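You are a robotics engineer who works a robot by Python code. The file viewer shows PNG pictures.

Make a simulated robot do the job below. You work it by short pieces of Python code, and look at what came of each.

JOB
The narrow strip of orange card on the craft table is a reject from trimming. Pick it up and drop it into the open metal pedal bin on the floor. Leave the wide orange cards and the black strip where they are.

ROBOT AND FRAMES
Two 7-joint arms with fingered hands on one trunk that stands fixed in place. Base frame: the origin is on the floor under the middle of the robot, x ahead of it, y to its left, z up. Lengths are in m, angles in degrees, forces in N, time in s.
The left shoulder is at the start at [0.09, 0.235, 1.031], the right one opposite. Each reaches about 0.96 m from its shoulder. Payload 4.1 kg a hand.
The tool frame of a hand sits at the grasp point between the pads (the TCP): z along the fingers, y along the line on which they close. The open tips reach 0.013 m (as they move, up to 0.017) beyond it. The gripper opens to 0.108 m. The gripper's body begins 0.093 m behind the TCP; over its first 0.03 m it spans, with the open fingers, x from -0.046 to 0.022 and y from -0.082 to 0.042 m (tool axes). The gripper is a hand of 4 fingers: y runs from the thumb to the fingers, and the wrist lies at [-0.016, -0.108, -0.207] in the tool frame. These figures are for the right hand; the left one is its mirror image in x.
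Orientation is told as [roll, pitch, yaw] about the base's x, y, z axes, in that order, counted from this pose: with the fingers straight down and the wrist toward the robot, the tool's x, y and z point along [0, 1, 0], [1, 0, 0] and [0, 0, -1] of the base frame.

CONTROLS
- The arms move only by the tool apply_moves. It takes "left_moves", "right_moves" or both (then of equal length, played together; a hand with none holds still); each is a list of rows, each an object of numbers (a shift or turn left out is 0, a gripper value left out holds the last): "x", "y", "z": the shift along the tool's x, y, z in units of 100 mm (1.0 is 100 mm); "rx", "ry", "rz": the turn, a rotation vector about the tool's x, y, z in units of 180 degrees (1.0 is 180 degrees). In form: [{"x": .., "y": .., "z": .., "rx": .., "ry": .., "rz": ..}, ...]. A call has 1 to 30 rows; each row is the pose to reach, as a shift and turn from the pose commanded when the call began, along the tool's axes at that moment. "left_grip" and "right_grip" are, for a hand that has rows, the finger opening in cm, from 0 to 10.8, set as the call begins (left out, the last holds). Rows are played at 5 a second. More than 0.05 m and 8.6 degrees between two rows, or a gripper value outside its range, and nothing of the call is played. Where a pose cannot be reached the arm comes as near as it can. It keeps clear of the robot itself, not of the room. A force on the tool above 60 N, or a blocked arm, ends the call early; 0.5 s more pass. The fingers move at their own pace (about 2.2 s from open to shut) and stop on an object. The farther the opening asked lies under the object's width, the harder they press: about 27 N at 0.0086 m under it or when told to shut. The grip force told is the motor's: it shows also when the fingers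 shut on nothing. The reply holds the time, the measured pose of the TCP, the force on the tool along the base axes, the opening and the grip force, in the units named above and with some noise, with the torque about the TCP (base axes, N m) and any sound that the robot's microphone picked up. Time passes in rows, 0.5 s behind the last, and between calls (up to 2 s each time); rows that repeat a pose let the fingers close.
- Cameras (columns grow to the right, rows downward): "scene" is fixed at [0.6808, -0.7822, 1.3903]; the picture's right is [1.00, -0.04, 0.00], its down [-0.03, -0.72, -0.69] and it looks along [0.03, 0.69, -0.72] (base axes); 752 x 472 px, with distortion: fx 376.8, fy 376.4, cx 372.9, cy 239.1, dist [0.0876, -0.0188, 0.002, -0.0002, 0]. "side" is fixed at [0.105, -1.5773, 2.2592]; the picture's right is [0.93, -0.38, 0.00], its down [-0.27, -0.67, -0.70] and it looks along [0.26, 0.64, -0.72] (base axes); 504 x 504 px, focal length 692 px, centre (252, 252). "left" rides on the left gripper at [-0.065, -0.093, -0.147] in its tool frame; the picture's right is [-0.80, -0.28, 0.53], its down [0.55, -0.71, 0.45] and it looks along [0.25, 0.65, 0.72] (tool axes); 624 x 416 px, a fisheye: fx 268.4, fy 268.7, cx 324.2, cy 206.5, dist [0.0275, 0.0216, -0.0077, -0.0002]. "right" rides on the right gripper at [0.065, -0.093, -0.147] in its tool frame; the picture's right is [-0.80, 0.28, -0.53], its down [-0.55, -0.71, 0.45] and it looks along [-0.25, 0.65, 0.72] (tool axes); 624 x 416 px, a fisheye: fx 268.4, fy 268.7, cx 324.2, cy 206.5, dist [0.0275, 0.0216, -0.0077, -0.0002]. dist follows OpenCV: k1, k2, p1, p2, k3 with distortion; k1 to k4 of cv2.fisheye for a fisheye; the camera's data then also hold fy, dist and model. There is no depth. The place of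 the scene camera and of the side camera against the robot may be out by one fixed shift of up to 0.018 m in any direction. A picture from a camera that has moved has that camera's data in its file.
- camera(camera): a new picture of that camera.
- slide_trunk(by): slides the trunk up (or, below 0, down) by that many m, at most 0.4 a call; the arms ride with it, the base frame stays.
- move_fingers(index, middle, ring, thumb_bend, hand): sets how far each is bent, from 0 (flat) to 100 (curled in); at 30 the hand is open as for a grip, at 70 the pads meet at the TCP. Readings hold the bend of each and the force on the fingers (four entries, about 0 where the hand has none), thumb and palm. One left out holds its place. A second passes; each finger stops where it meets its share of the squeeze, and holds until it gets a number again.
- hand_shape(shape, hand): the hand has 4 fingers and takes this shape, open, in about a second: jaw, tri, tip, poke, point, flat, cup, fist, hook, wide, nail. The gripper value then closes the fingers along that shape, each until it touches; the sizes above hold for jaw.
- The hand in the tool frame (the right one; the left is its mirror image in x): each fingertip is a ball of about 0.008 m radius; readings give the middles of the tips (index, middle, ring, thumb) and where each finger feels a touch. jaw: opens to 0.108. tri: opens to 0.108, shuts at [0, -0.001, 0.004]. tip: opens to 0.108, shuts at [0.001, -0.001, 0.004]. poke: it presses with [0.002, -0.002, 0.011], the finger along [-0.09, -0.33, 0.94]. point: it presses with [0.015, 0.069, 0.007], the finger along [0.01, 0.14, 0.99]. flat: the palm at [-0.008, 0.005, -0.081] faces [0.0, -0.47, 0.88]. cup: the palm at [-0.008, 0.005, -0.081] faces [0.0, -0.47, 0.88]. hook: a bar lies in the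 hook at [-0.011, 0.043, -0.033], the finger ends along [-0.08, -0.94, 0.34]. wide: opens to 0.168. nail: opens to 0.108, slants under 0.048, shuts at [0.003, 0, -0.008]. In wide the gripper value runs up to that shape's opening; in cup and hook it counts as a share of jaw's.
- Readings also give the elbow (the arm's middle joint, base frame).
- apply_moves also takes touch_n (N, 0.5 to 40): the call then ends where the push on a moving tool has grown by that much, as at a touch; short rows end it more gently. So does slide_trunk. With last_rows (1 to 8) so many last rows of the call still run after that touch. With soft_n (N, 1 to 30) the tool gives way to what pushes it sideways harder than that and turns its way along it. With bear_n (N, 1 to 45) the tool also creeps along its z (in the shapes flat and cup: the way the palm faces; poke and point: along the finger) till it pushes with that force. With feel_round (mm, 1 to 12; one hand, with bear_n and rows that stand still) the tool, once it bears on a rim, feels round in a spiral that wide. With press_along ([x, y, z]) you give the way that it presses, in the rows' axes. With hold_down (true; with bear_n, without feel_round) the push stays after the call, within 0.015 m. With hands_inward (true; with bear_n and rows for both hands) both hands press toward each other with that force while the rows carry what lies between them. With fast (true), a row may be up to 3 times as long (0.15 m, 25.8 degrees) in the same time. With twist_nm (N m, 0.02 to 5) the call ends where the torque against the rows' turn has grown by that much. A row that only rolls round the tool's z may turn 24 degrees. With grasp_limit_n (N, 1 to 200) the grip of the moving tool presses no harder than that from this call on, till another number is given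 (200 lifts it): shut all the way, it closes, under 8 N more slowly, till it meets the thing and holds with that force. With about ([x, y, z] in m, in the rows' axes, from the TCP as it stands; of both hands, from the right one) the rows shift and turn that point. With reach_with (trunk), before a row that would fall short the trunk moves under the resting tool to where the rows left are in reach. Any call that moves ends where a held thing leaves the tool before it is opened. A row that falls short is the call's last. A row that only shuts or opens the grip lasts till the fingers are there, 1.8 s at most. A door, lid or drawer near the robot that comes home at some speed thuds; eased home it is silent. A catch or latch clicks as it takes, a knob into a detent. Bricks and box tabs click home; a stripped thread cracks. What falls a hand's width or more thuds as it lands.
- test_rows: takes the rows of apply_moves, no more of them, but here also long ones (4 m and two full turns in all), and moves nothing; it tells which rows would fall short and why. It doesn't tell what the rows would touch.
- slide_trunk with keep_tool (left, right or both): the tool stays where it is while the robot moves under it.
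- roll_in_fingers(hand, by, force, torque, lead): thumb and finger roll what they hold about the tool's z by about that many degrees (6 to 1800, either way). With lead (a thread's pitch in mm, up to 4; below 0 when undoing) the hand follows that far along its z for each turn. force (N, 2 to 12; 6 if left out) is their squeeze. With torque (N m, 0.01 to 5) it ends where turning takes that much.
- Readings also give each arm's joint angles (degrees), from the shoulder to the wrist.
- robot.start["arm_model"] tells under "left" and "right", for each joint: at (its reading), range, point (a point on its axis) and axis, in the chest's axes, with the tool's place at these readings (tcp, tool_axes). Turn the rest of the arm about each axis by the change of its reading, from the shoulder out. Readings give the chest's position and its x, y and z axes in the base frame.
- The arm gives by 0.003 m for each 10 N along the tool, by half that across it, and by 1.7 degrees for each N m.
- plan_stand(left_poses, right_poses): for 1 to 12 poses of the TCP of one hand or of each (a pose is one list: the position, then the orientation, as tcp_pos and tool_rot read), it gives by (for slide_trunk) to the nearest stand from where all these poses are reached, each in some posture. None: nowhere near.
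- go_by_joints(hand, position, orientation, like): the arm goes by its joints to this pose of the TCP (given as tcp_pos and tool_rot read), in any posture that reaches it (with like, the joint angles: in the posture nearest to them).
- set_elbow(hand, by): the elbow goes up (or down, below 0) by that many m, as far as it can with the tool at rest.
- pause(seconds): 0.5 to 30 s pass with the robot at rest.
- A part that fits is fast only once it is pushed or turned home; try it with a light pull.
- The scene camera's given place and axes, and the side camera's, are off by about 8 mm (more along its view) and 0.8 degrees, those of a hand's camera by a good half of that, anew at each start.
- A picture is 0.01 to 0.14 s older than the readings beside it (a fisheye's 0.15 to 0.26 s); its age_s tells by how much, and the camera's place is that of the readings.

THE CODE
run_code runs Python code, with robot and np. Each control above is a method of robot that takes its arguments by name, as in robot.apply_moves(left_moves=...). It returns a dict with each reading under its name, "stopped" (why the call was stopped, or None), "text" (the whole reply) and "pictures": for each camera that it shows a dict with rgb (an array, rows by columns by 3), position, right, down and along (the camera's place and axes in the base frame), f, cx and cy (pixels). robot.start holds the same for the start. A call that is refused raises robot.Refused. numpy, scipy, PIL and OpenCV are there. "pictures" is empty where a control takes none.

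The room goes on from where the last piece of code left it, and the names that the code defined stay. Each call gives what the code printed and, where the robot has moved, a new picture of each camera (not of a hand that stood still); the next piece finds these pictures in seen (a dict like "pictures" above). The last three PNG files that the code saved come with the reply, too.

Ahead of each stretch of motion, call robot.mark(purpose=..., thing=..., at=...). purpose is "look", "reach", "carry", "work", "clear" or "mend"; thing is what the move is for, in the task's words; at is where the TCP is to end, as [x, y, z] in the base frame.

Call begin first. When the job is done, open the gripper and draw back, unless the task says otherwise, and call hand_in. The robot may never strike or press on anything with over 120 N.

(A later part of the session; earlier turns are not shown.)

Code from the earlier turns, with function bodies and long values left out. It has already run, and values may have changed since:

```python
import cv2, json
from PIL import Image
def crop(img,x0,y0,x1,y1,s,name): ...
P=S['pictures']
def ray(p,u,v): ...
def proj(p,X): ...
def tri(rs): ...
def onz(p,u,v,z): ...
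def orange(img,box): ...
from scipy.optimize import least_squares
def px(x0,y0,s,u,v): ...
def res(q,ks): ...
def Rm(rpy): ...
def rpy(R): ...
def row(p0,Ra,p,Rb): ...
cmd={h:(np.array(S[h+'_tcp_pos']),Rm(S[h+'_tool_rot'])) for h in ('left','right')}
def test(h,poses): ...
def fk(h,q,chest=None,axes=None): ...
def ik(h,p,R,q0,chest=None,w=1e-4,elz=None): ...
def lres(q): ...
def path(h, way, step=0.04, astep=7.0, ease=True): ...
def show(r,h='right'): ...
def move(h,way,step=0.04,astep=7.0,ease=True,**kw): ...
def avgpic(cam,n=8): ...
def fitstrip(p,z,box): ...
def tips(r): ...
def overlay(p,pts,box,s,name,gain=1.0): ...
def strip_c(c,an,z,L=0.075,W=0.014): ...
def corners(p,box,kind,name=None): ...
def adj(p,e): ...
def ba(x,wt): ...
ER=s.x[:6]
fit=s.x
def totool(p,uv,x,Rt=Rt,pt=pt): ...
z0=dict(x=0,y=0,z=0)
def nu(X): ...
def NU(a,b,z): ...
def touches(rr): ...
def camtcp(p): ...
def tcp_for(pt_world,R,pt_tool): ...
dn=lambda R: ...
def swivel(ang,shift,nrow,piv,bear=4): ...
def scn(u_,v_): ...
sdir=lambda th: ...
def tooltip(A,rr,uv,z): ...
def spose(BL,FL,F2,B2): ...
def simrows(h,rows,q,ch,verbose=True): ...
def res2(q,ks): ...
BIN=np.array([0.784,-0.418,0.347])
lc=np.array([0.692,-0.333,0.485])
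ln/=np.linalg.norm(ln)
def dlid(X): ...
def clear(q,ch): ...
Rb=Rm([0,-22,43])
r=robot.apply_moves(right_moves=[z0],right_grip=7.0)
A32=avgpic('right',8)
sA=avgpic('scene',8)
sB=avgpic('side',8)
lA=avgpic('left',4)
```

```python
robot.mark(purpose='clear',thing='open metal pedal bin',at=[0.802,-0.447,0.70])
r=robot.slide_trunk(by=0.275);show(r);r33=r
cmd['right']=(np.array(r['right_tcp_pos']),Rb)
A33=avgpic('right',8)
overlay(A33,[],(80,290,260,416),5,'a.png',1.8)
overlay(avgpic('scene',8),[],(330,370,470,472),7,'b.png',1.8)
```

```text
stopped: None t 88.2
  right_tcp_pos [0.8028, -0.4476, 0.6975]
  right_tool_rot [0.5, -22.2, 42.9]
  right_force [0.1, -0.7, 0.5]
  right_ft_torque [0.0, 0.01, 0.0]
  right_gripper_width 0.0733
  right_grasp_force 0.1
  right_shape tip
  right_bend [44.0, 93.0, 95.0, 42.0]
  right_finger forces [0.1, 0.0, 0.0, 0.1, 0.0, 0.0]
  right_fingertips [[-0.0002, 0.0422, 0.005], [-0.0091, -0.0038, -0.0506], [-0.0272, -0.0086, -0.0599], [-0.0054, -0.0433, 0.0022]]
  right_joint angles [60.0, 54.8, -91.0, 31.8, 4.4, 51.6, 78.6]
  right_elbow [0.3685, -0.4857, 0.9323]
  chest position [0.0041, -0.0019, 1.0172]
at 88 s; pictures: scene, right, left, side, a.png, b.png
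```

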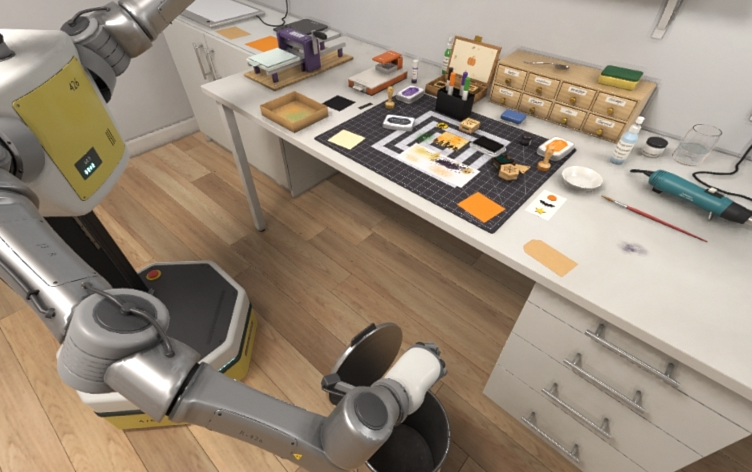

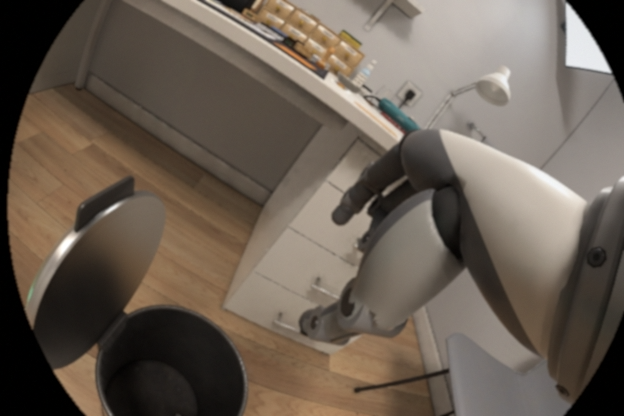

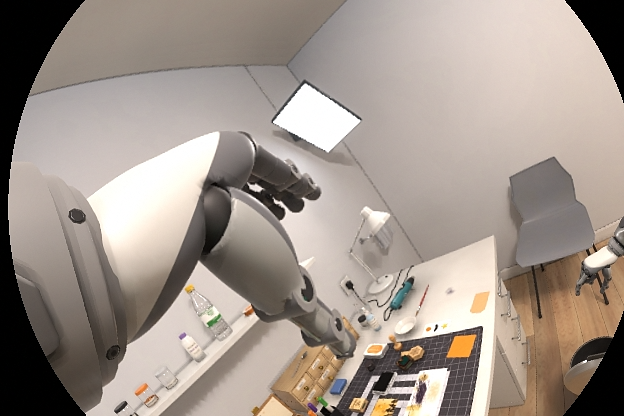

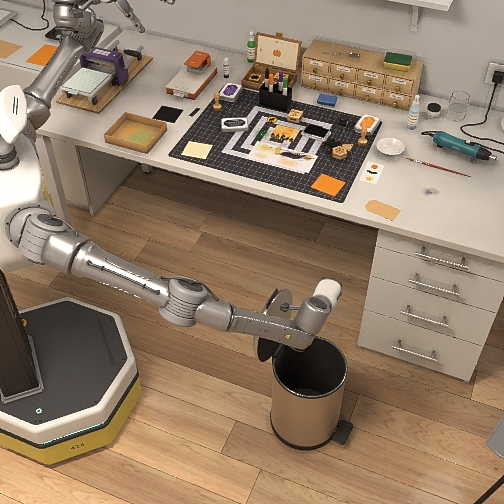

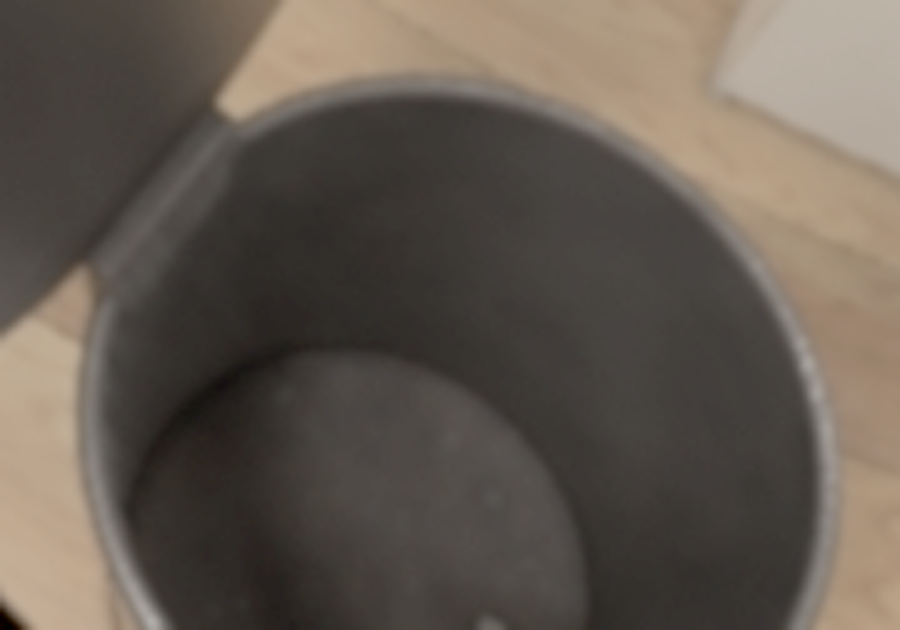

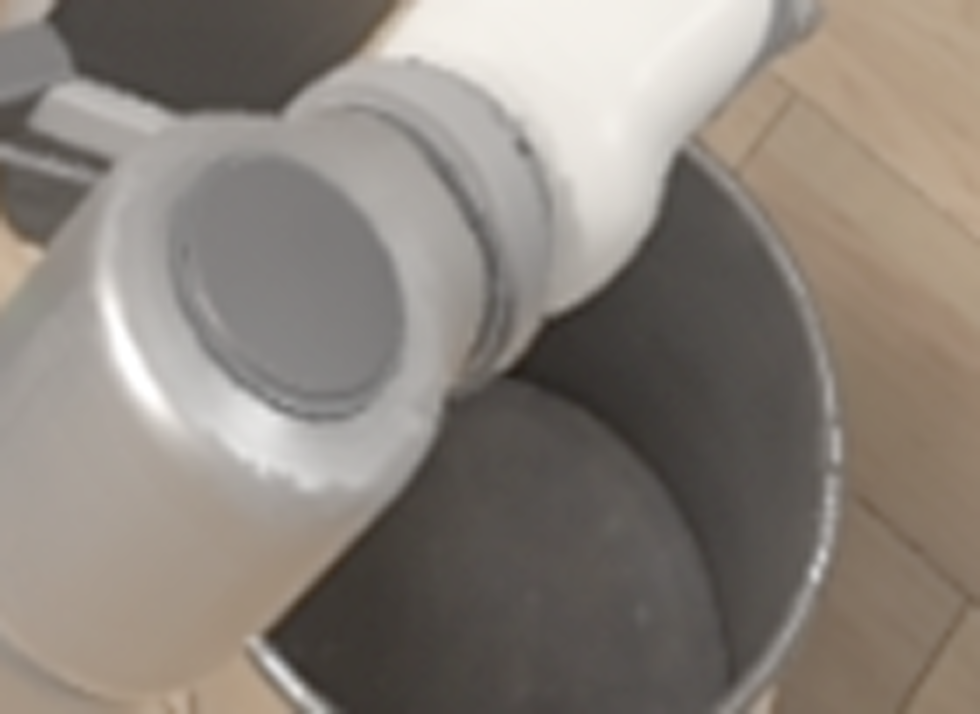

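```python
qn=np.array(r33['right_joint angles']);chn=np.array(r33['chest position'])
best=None
for p,rr in (([0.80,-0.43,0.76],[0,0,15]),([0.79,-0.44,0.77],[0,0,15]),([0.79,-0.44,0.77],[0,-5,15])):
    R=Rm(rr);rows=path('right',[(p,R)],step=0.02,astep=5)
    qs=simrows('right',rows,qn,chn,verbose=False);cam=np.array(p)+R@[0.065,-0.093,-0.147]
    t=robot.test_rows(right_moves=rows)['text'].split('\n')[0]
    print(p,rr,qs[-1].round(0),cam,np.linalg.norm((cam-BIN)[:2]),{k:min(clear(q,chn)[k] for q in qs) for k in('fore','hand','cam')},t)
    if best is None and 'every row' in t and qs[-1][3]>25: best=(p,R)
if best:
    robot.mark(purpose='look',thing='narrow strip of orange card in the pedal bin',at=best[0])
    r=move('right',[best],step=0.02,astep=5,right_grip=10.8);show(r);r34=r
    A34=avgpic('right',8)
    uv=proj(adj(A34,ER),np.array([BIN[0],BIN[1],0.2]))[0].astype(int);print(uv)
    overlay(A34,[],(uv[0]-90,uv[1]-90,uv[0]+90,min(416,uv[1]+90)),5,'a.png',1.8)
```

```text
[0.8, -0.43, 0.76] [0, 0, 15] [  90.   61. -129.   56.  -17.   27.  138.] [ 0.6933 -0.3913  0.907 ] 0.09450873476461503 {'fore': np.float64(0.329), 'hand': np.float64(0.181), 'cam': np.float64(0.239)} every row is in reach
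[0.79, -0.44, 0.77] [0, 0, 15] [  91.   64. -129.   58.  -19.   27.  138.] [ 0.6833 -0.4013  0.917 ] 0.10203277704764387 {'fore': np.float64(0.33), 'hand': np.float64(0.181), 'cam': np.float64(0.24)} every row is in reach
[0.79, -0.44, 0.77] [0, -5, 15] [  90.   67. -126.   63.  -16.   20.  133.] [ 0.6713 -0.4045  0.9083] 0.11349250071735646 {'fore': np.float64(0.33), 'hand': np.float64(0.181), 'cam': np.float64(0.24)} every row is in reach
stopped: None t 90.5
  right_tcp_pos [0.7997, -0.4307, 0.7614]
  right_tool_rot [0.1, -0.4, 15.0]
  right_force [0.4, -1.2, 0.2]
  right_ft_torque [0.01, -0.01, -0.01]
  right_gripper_width 0.1029
  right_grasp_force 0.0
  right_shape tip
  right_bend [31.0, 93.0, 95.0, 32.0]
  right_finger forces [0.0, 0.1, 0.0, 0.1, 0.0, 0.1]
  right_fingertips [[0.0, 0.0603, 0.004], [-0.0091, -0.0038, -0.0506], [-0.0272, -0.0086, -0.0599], [-0.0067, -0.0612, 0.0022]]
  right_joint angles [89.8, 61.9, -127.5, 56.0, -18.2, 26.6, 137.7]
  right_elbow [0.3795, -0.4797, 1.0881]
  right joints allow a turn about the tool's z of [20.0, -30.0]
  chest position [0.004, -0.0015, 1.0172]
[197 325]
at 90 s; pictures: scene, right, side, a.png
```

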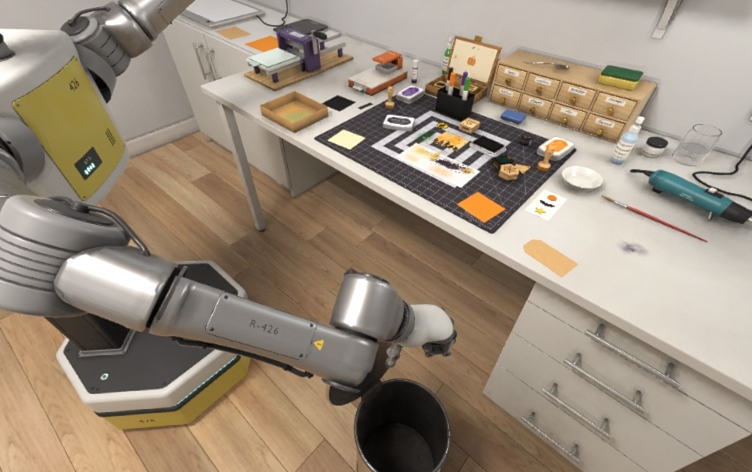

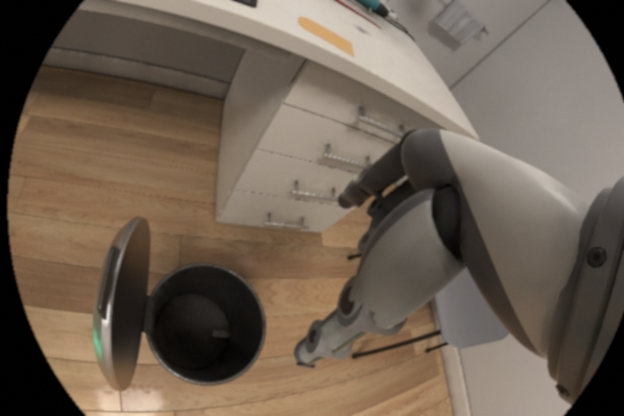

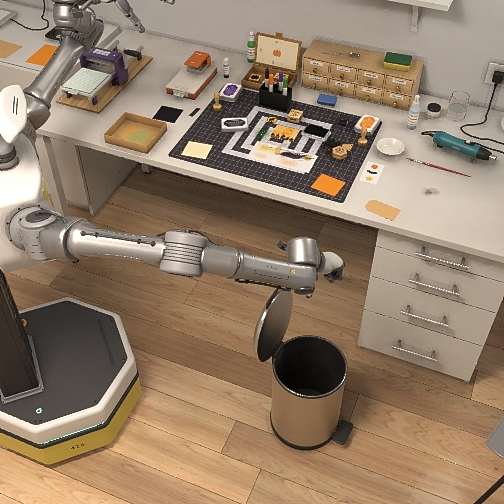

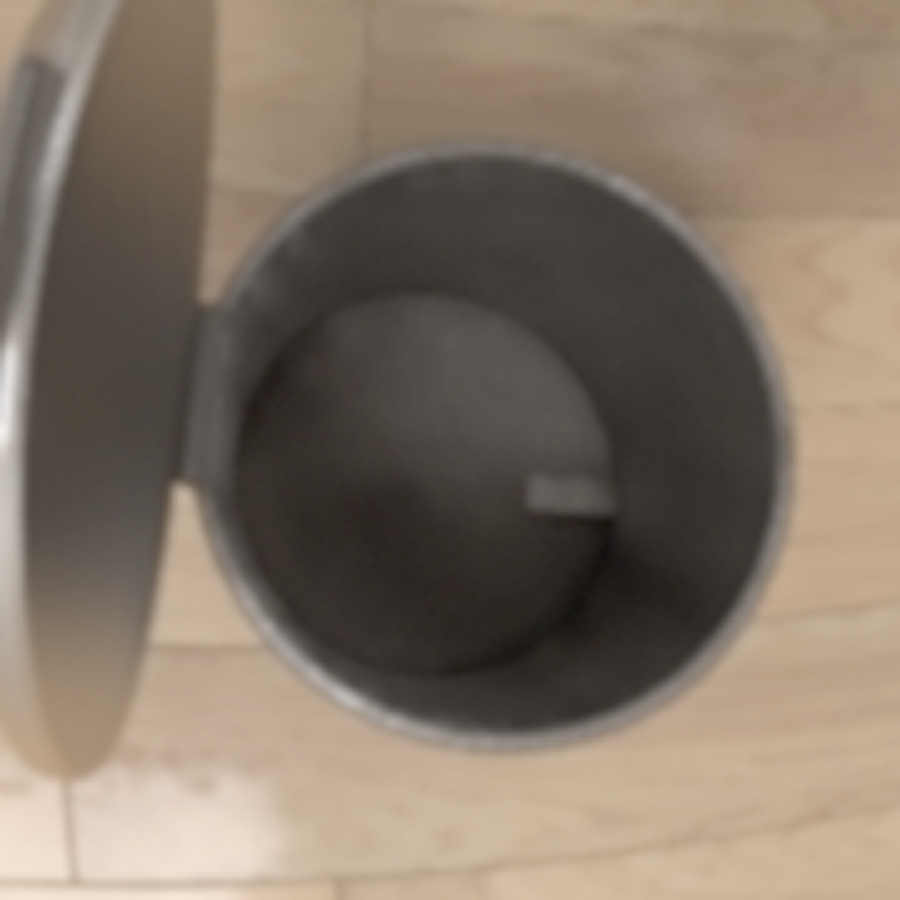

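```python
A34=avgpic('right',40)
a=A34['rgb'].astype(float)
sub=a[255:395,135:275]
im=np.clip(sub/70,0,1)**0.8*255
Image.fromarray(im.astype(np.uint8)).resize((980,980),Image.BICUBIC).save('a.png')
sB=avgpic('side',16);sA=avgpic('scene',16)
def diffimg(A,B,name,s):
    A=cv2.GaussianBlur(A.astype(np.float32),(0,0),0.8);B=cv2.GaussianBlur(B.astype(np.float32),(0,0),0.8)
    g=np.median(B.reshape(-1,3)/np.maximum(A.reshape(-1,3),1),0);d=(A*g-B)
    Image.fromarray(np.clip(128+3*d,0,255).astype(np.uint8)).resize((A.shape[1]*s,A.shape[0]*s),Image.BICUBIC).save(name)
diffimg(sB['rgb'],P['side']['rgb'],'b.png',2)
diffimg(sA['rgb'],P['scene']['rgb'],'c.png',2)
```

```text
at 90 s; pictures: a.png, b.png, c.png
```

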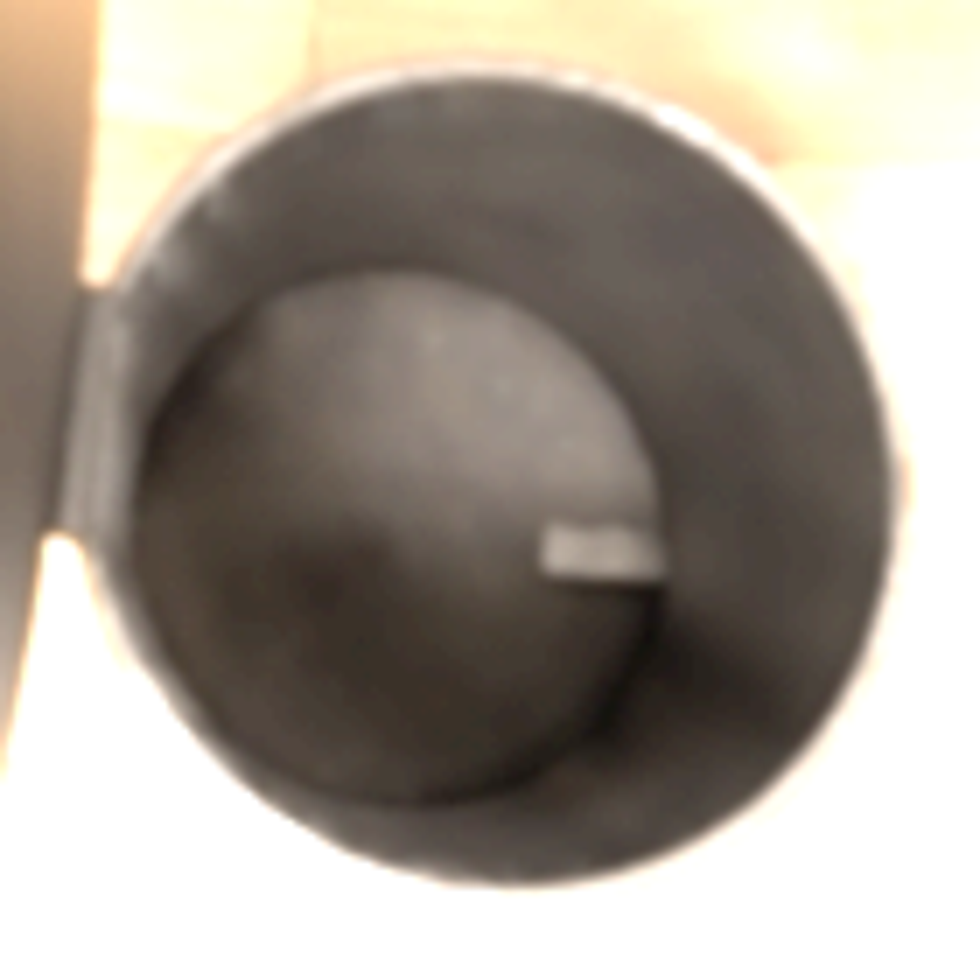

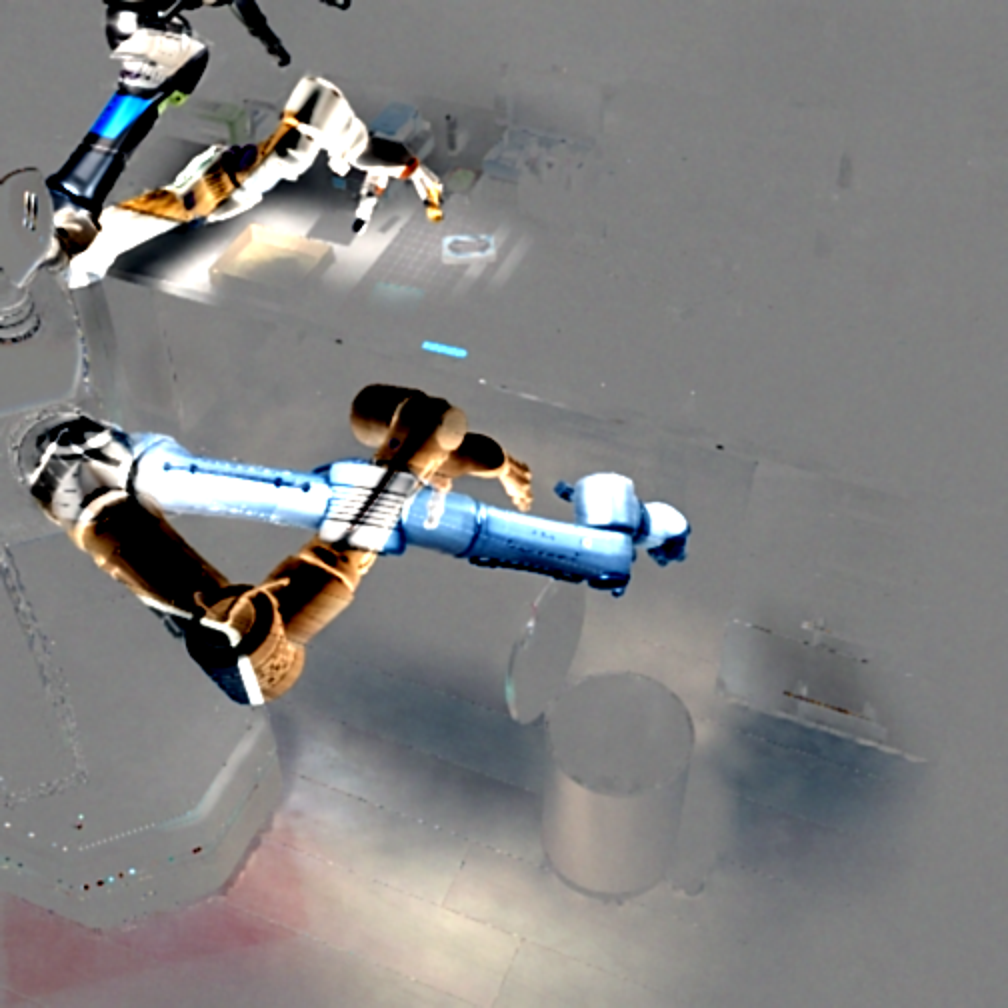

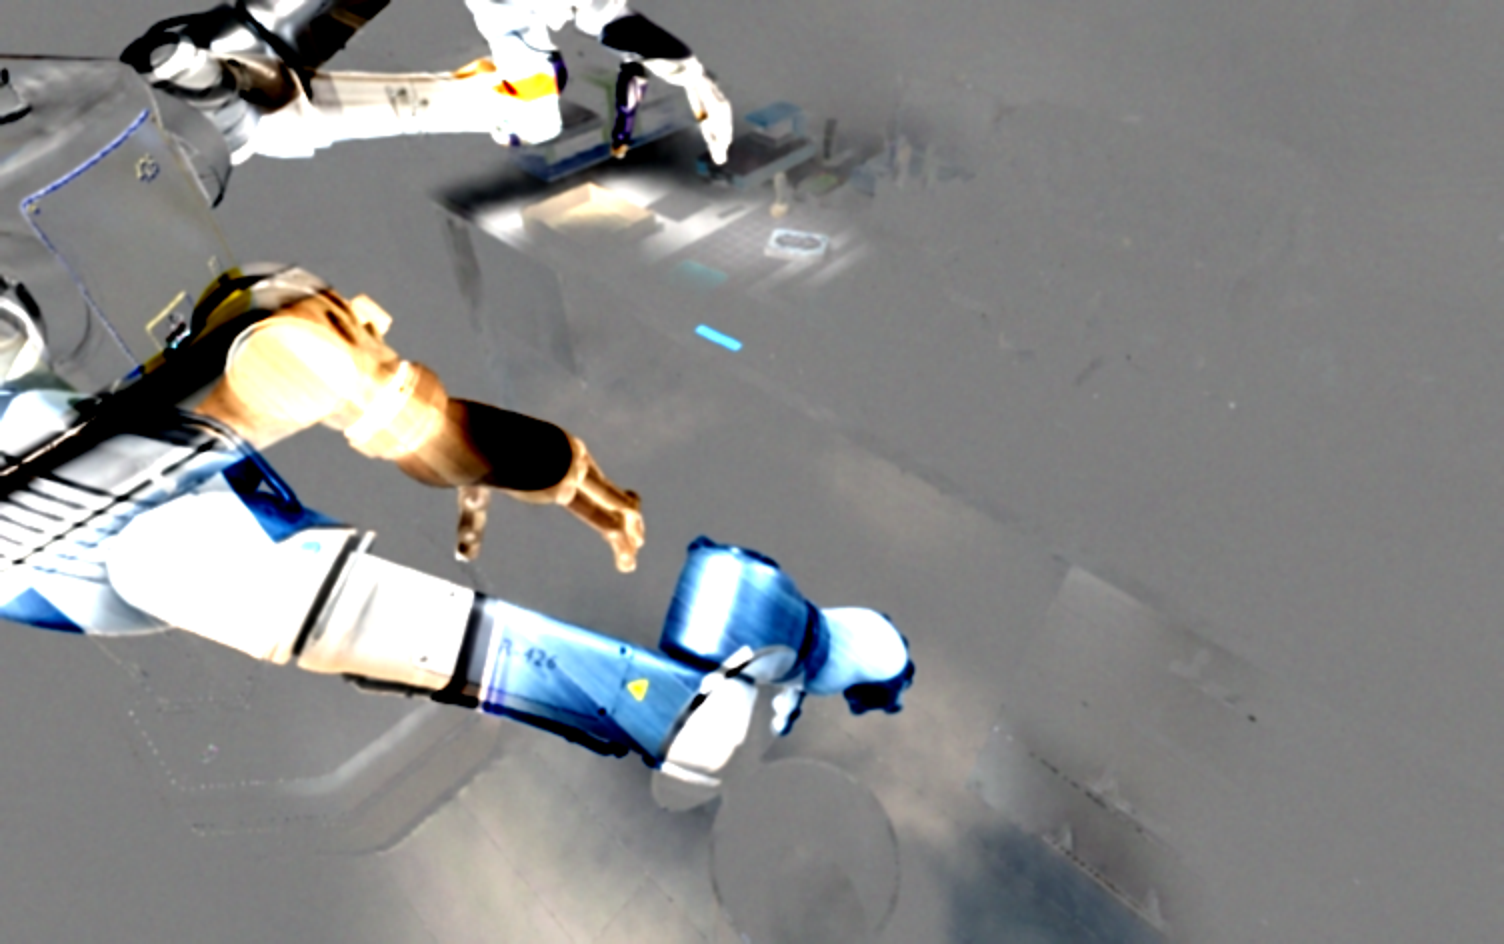

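```python
ch=(a[...,0]-a[...,2])
sub=ch[255:395,135:275]
Image.fromarray(np.clip(sub*12,0,255).astype(np.uint8)).resize((980,980),Image.BICUBIC).save('a.png')
sat=(a[...,0]-a[...,2])/(a[...,0]+8)
Image.fromarray(np.clip((sat-0.2)*500,0,255).astype(np.uint8)).resize((1248,832),Image.BICUBIC).save('b.png')
A34c=adj(A34,ER)
# height of the visible bottom
bot=[px(135,255,7,*q) for q in [(390,270),(520,300),(620,390),(660,500),(630,690),(540,770),(400,805),(260,775),(175,400),(260,305)]]
for z in (0.0,0.02,0.04,0.06):
    X=np.array([onz(A34c,*q,z)[:2] for q in bot]);s=least_squares(lambda q:np.hypot(*(X-q[:2]).T)-q[2],[0.78,-0.42,0.11]);print(z,s.x)
A32c=adj(A32,ER)
Xt,e=tri([ray(A34c,*px(135,255,7,541,526)),ray(A32c,*px(70,180,3,413,641))]);print('lever corner',Xt,e)
Xt,e=tri([ray(A34c,*px(135,255,7,437,340)),ray(A32c,*px(70,180,3,378,490))]);print('speck',Xt,e)
overlay(avgpic('left',8),[],(540,300,624,416),7,'c.png',1.3)
```

```text
0.0 [ 0.7868 -0.427   0.1218]
0.02 [ 0.7847 -0.4262  0.1191]
0.04 [ 0.7827 -0.4254  0.1164]
0.06 [ 0.7807 -0.4246  0.1138]
lever corner [ 0.8241 -0.4639  0.0569] [0.0001, 0.0001]
speck [ 0.8522 -0.3753  0.0466] [0.0031, 0.0031]
at 90 s; pictures: a.png, b.png, c.png
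```

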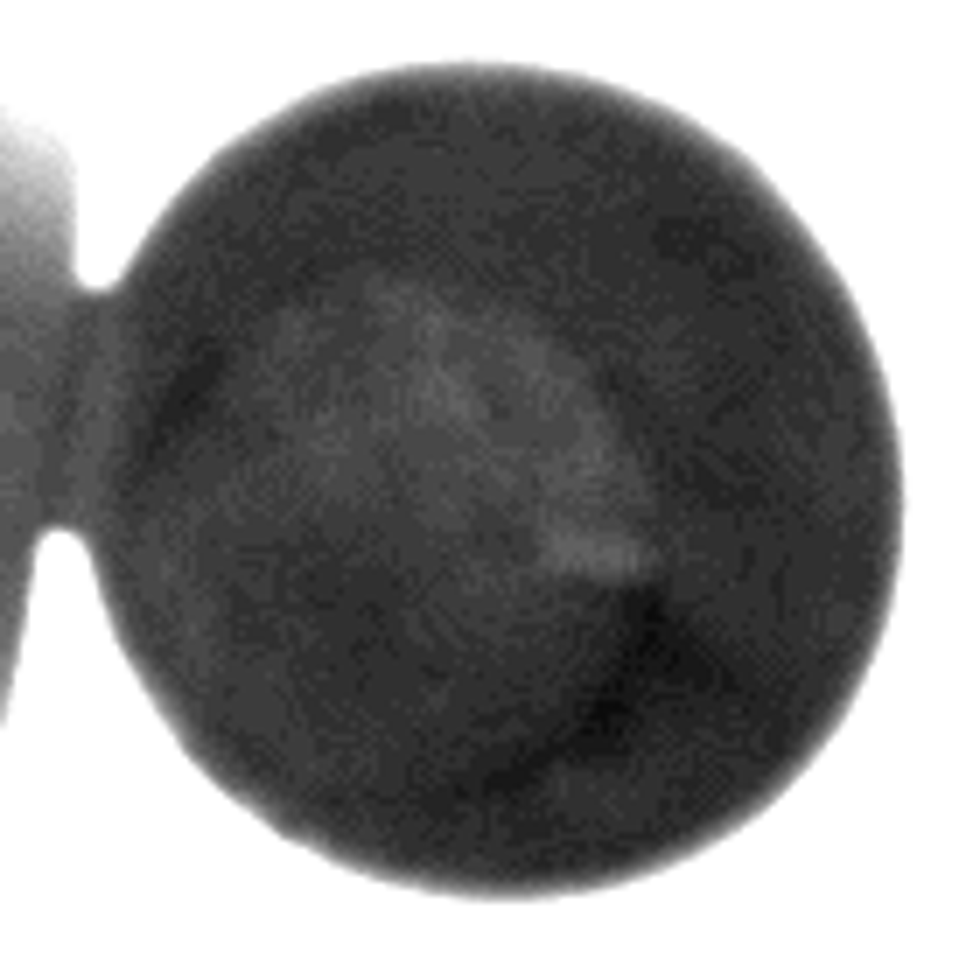

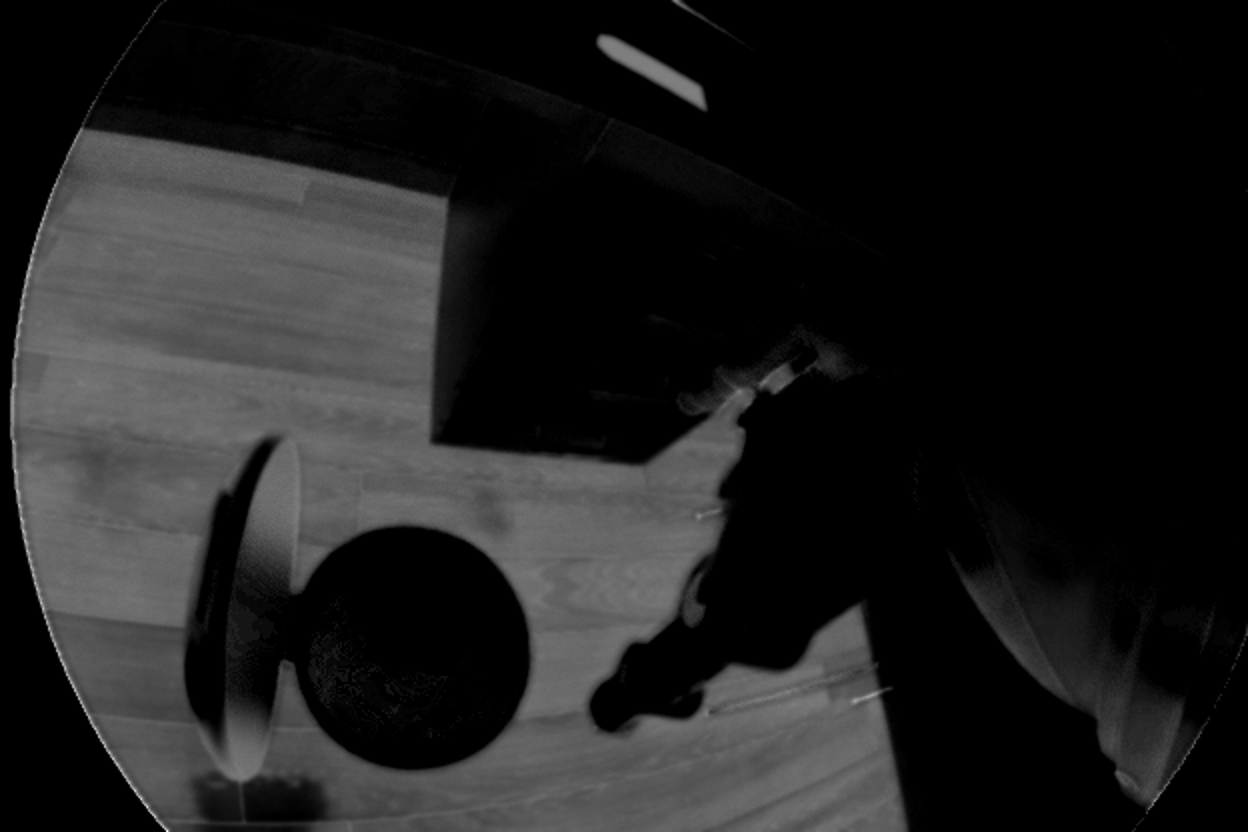

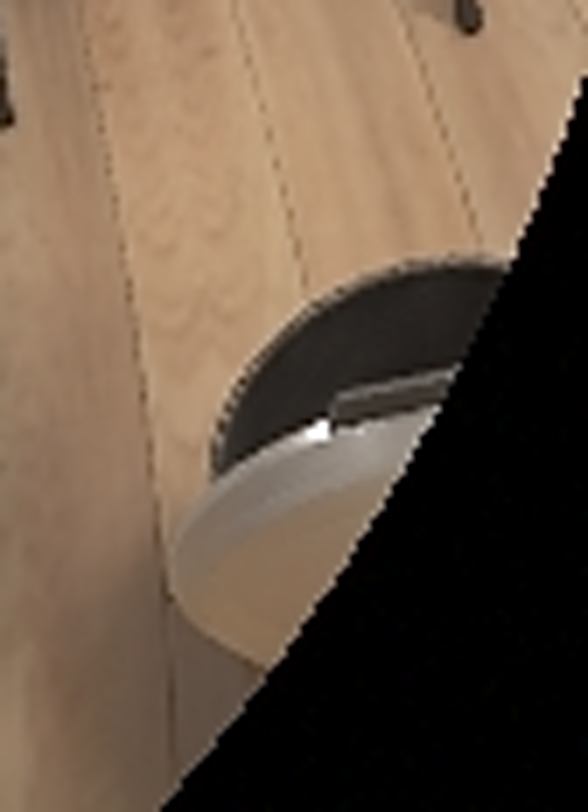

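```python
xs=np.arange(0.35,1.25,0.002);ys=np.arange(0.05,-0.85,-0.002);GX,GY=np.meshgrid(xs,ys);Gp=np.stack([GX.ravel(),GY.ravel(),0*GX.ravel()],1)
def floorview(p):
    uv=proj(p,Gp);H,W=p['rgb'].shape[:2];o=p['position'];hid=np.zeros(len(Gp),bool)
    for z in np.linspace(0,0.35,15):
        X=Gp+(o-Gp)*z/o[2];hid|=np.hypot(X[:,0]-0.784,X[:,1]+0.42)<0.126
    d=o-Gp;X=Gp+d*(((lc-Gp)@ln)/(d@ln))[:,None];hid|=np.linalg.norm(X-lc,axis=1)<0.135
    hid|=(uv[:,0]<0)|(uv[:,0]>W-1)|(uv[:,1]<0)|(uv[:,1]>H-1)
    im=cv2.remap(p['rgb'],uv[:,0].reshape(GX.shape).astype(np.float32),uv[:,1].reshape(GX.shape).astype(np.float32),cv2.INTER_LINEAR)
    hid=hid.reshape(GX.shape)|(im.sum(2)<15);im[hid]=(0,0,90);return im,hid
V=[floorview(p) for p in (A34c,adj(lA,fit[6:12]),sB,sA)]
un=V[0][1]&V[1][1]&V[2][1]&V[3][1]&(np.hypot(GX-0.784,GY+0.42)>0.128)
print('unseen cm2',un.sum()*0.04, (GX[un].min(),GX[un].max(),GY[un].min(),GY[un].max()) if un.any() else None)
Image.fromarray(np.vstack([np.hstack([V[0][0],V[1][0]]),np.hstack([V[2][0],V[3][0]])])).resize((1350,1350)).save('a.png')
```

```text
unseen cm2 882.8000000000001 (np.float64(0.35), np.float64(0.9520000000000005), np.float64(-0.8480000000000008), np.float64(-0.0660000000000001))
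at 90 s; pictures: a.png
```

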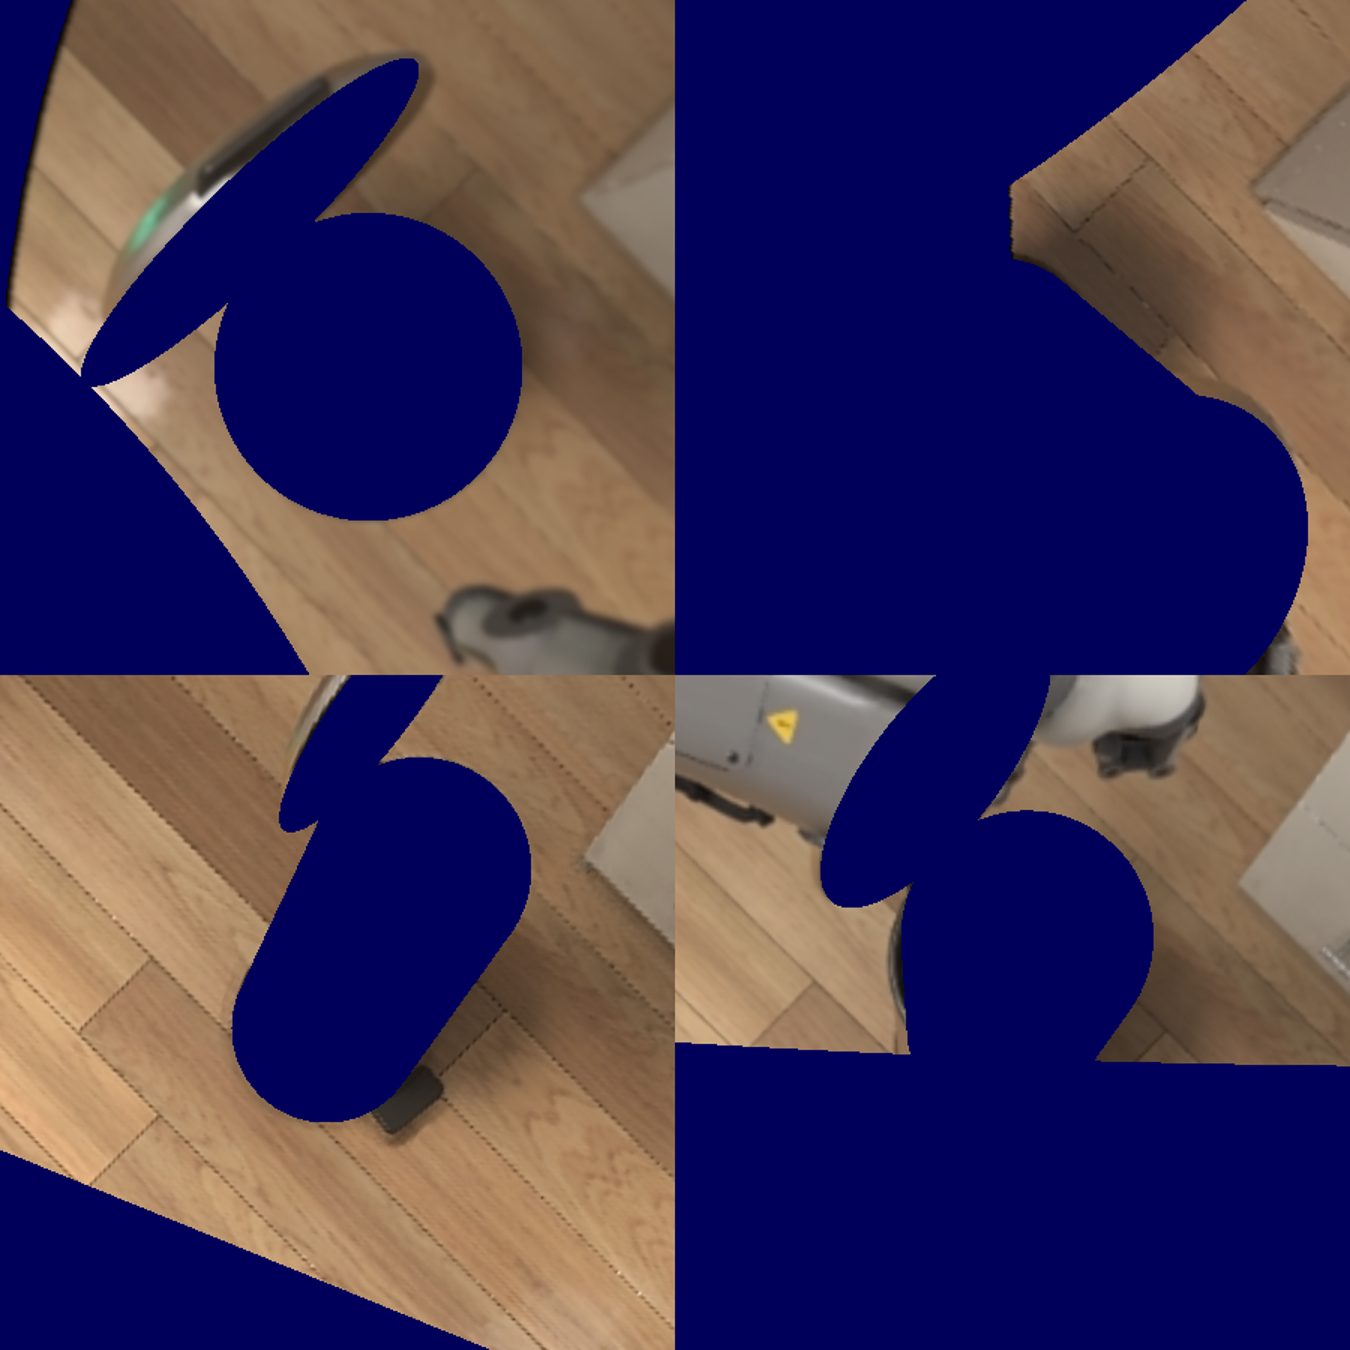

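```python
qn=np.array(r34['right_joint angles']);chn=np.array(r34['chest position'])
cmd['right']=(np.array(r34['right_tcp_pos']),Rm([0,0,15]))
done=False
for p,rr in (([0.66,-0.36,0.82],[0,0,5]),([0.66,-0.38,0.82],[0,0,15]),([0.68,-0.38,0.80],[0,-5,15])):
    R=Rm(rr);rows=path('right',[(p,R)],step=0.03,astep=5)
    qs=simrows('right',rows,qn,chn,verbose=False)
    t=robot.test_rows(right_moves=rows)['text'].split('\n')[0]
    print(p,rr,qs[-1].round(0),np.abs(qs[-1]-qn).max().round(0),{k:min(clear(q,chn)[k] for q in qs) for k in('fore','hand','cam')},t)
    if not done and 'every row' in t and np.abs(qs[-1]-qn).max()<60: best=(p,R);done=True
print(done,best[0])
if done:
    robot.mark(purpose='clear',thing='open metal pedal bin',at=best[0])
    r=move('right',[best],step=0.03,astep=5);show(r)
    A35=avgpic('right',12);V5=floorview(adj(A35,ER))
    un2=un&V5[1];print('unseen cm2',un2.sum()*0.04)
    im=V5[0].copy();im[un2]=(255,0,255)
    Image.fromarray(im).resize((900,900)).save('a.png')
```

```text
[0.66, -0.36, 0.82] [0, 0, 5] [ 144.   68. -147.  113.  -37.   -2.  172.] 57.0 {'fore': np.float64(0.383), 'hand': np.float64(0.193), 'cam': np.float64(0.306)} every row is in reach
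[0.66, -0.38, 0.82] [0, 0, 15] [ 118.   76. -147.   93.  -44.   15.  166.] 37.0 {'fore': np.float64(0.384), 'hand': np.float64(0.196), 'cam': np.float64(0.306)} every row is in reach
[0.68, -0.38, 0.8] [0, -5, 15] [ 112.   75. -147.   94.  -33.    5.  154.] 38.0 {'fore': np.float64(0.382), 'hand': np.float64(0.188), 'cam': np.float64(0.304)} every row is in reach
True [0.66, -0.36, 0.82]
stopped: None t 94.6
  right_tcp_pos [0.6603, -0.3614, 0.8196]
  right_tool_rot [0.4, -0.1, 5.1]
  right_force [0.4, 0.2, 0.4]
  right_ft_torque [-0.01, 0.0, 0.0]
  right_gripper_width 0.1029
  right_grasp_force 0.0
  right_shape tip
  right_bend [31.0, 93.0, 95.0, 32.0]
  right_finger forces [0.0, 0.0, 0.0, 0.0, 0.1, 0.1]
  right_fingertips [[0.0, 0.0603, 0.004], [-0.0091, -0.0038, -0.0506], [-0.0273, -0.0069, -0.0602], [-0.0067, -0.0612, 0.0022]]
  right_joint angles [36.2, 30.4, 20.3, 99.0, -149.7, 105.1, 173.0]
  right_elbow [0.3264, -0.4166, 0.782]
  right joints allow a turn about the tool's z of [0.0, -360.0]
  chest position [0.0049, -0.0007, 1.0171]
unseen cm2 435.44
at 95 s; pictures: scene, right, side, a.png
```

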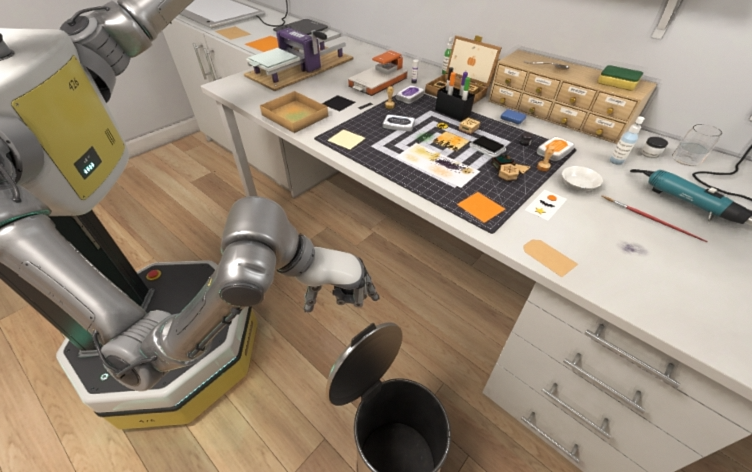

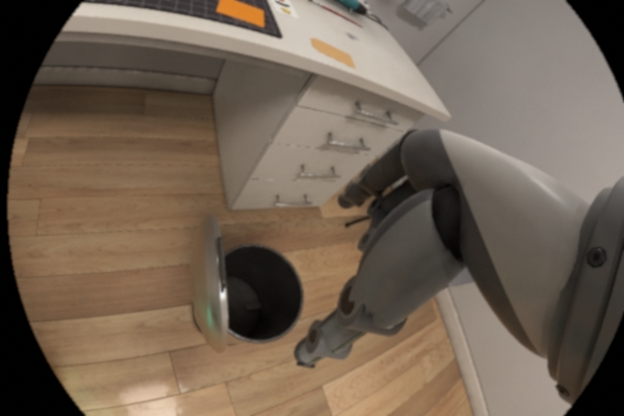

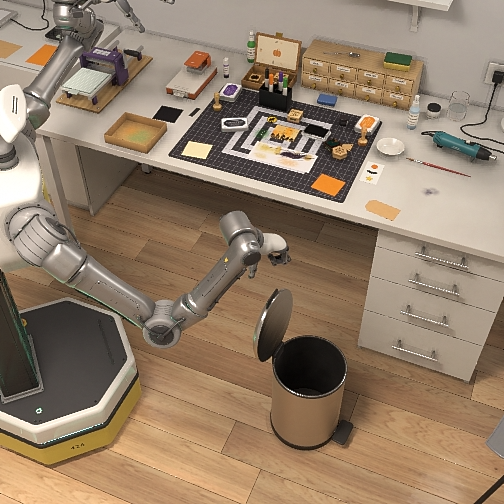

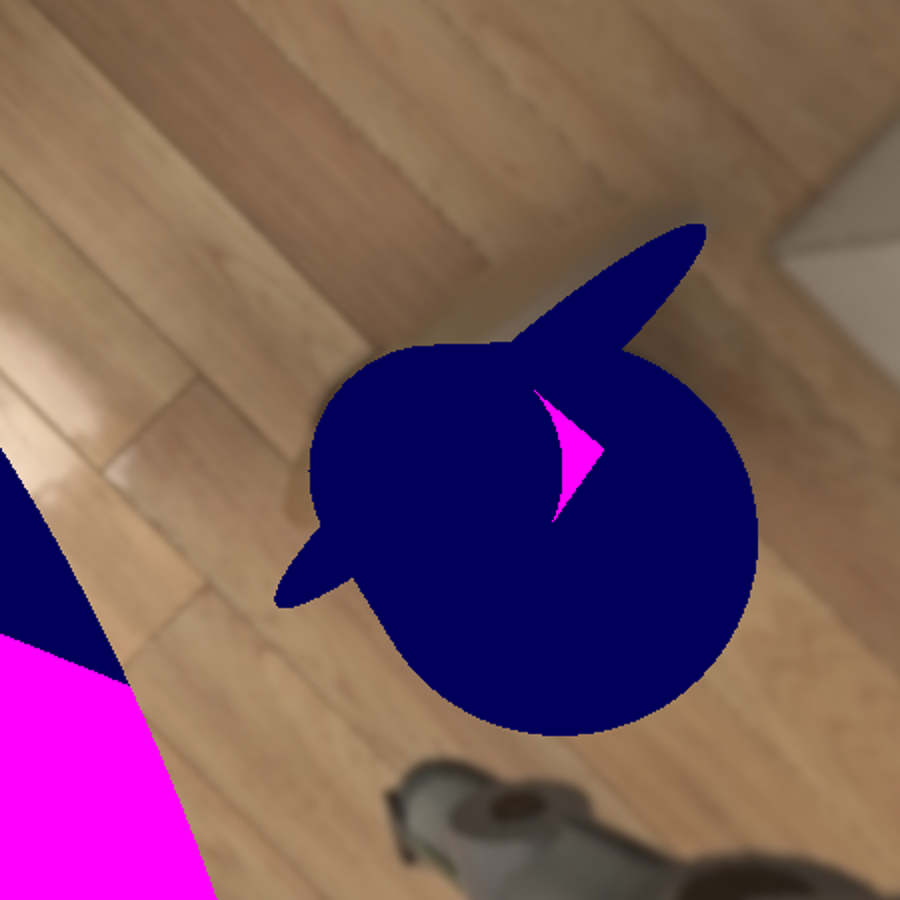

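Request:
hand_in()

```text
Handed in.
```

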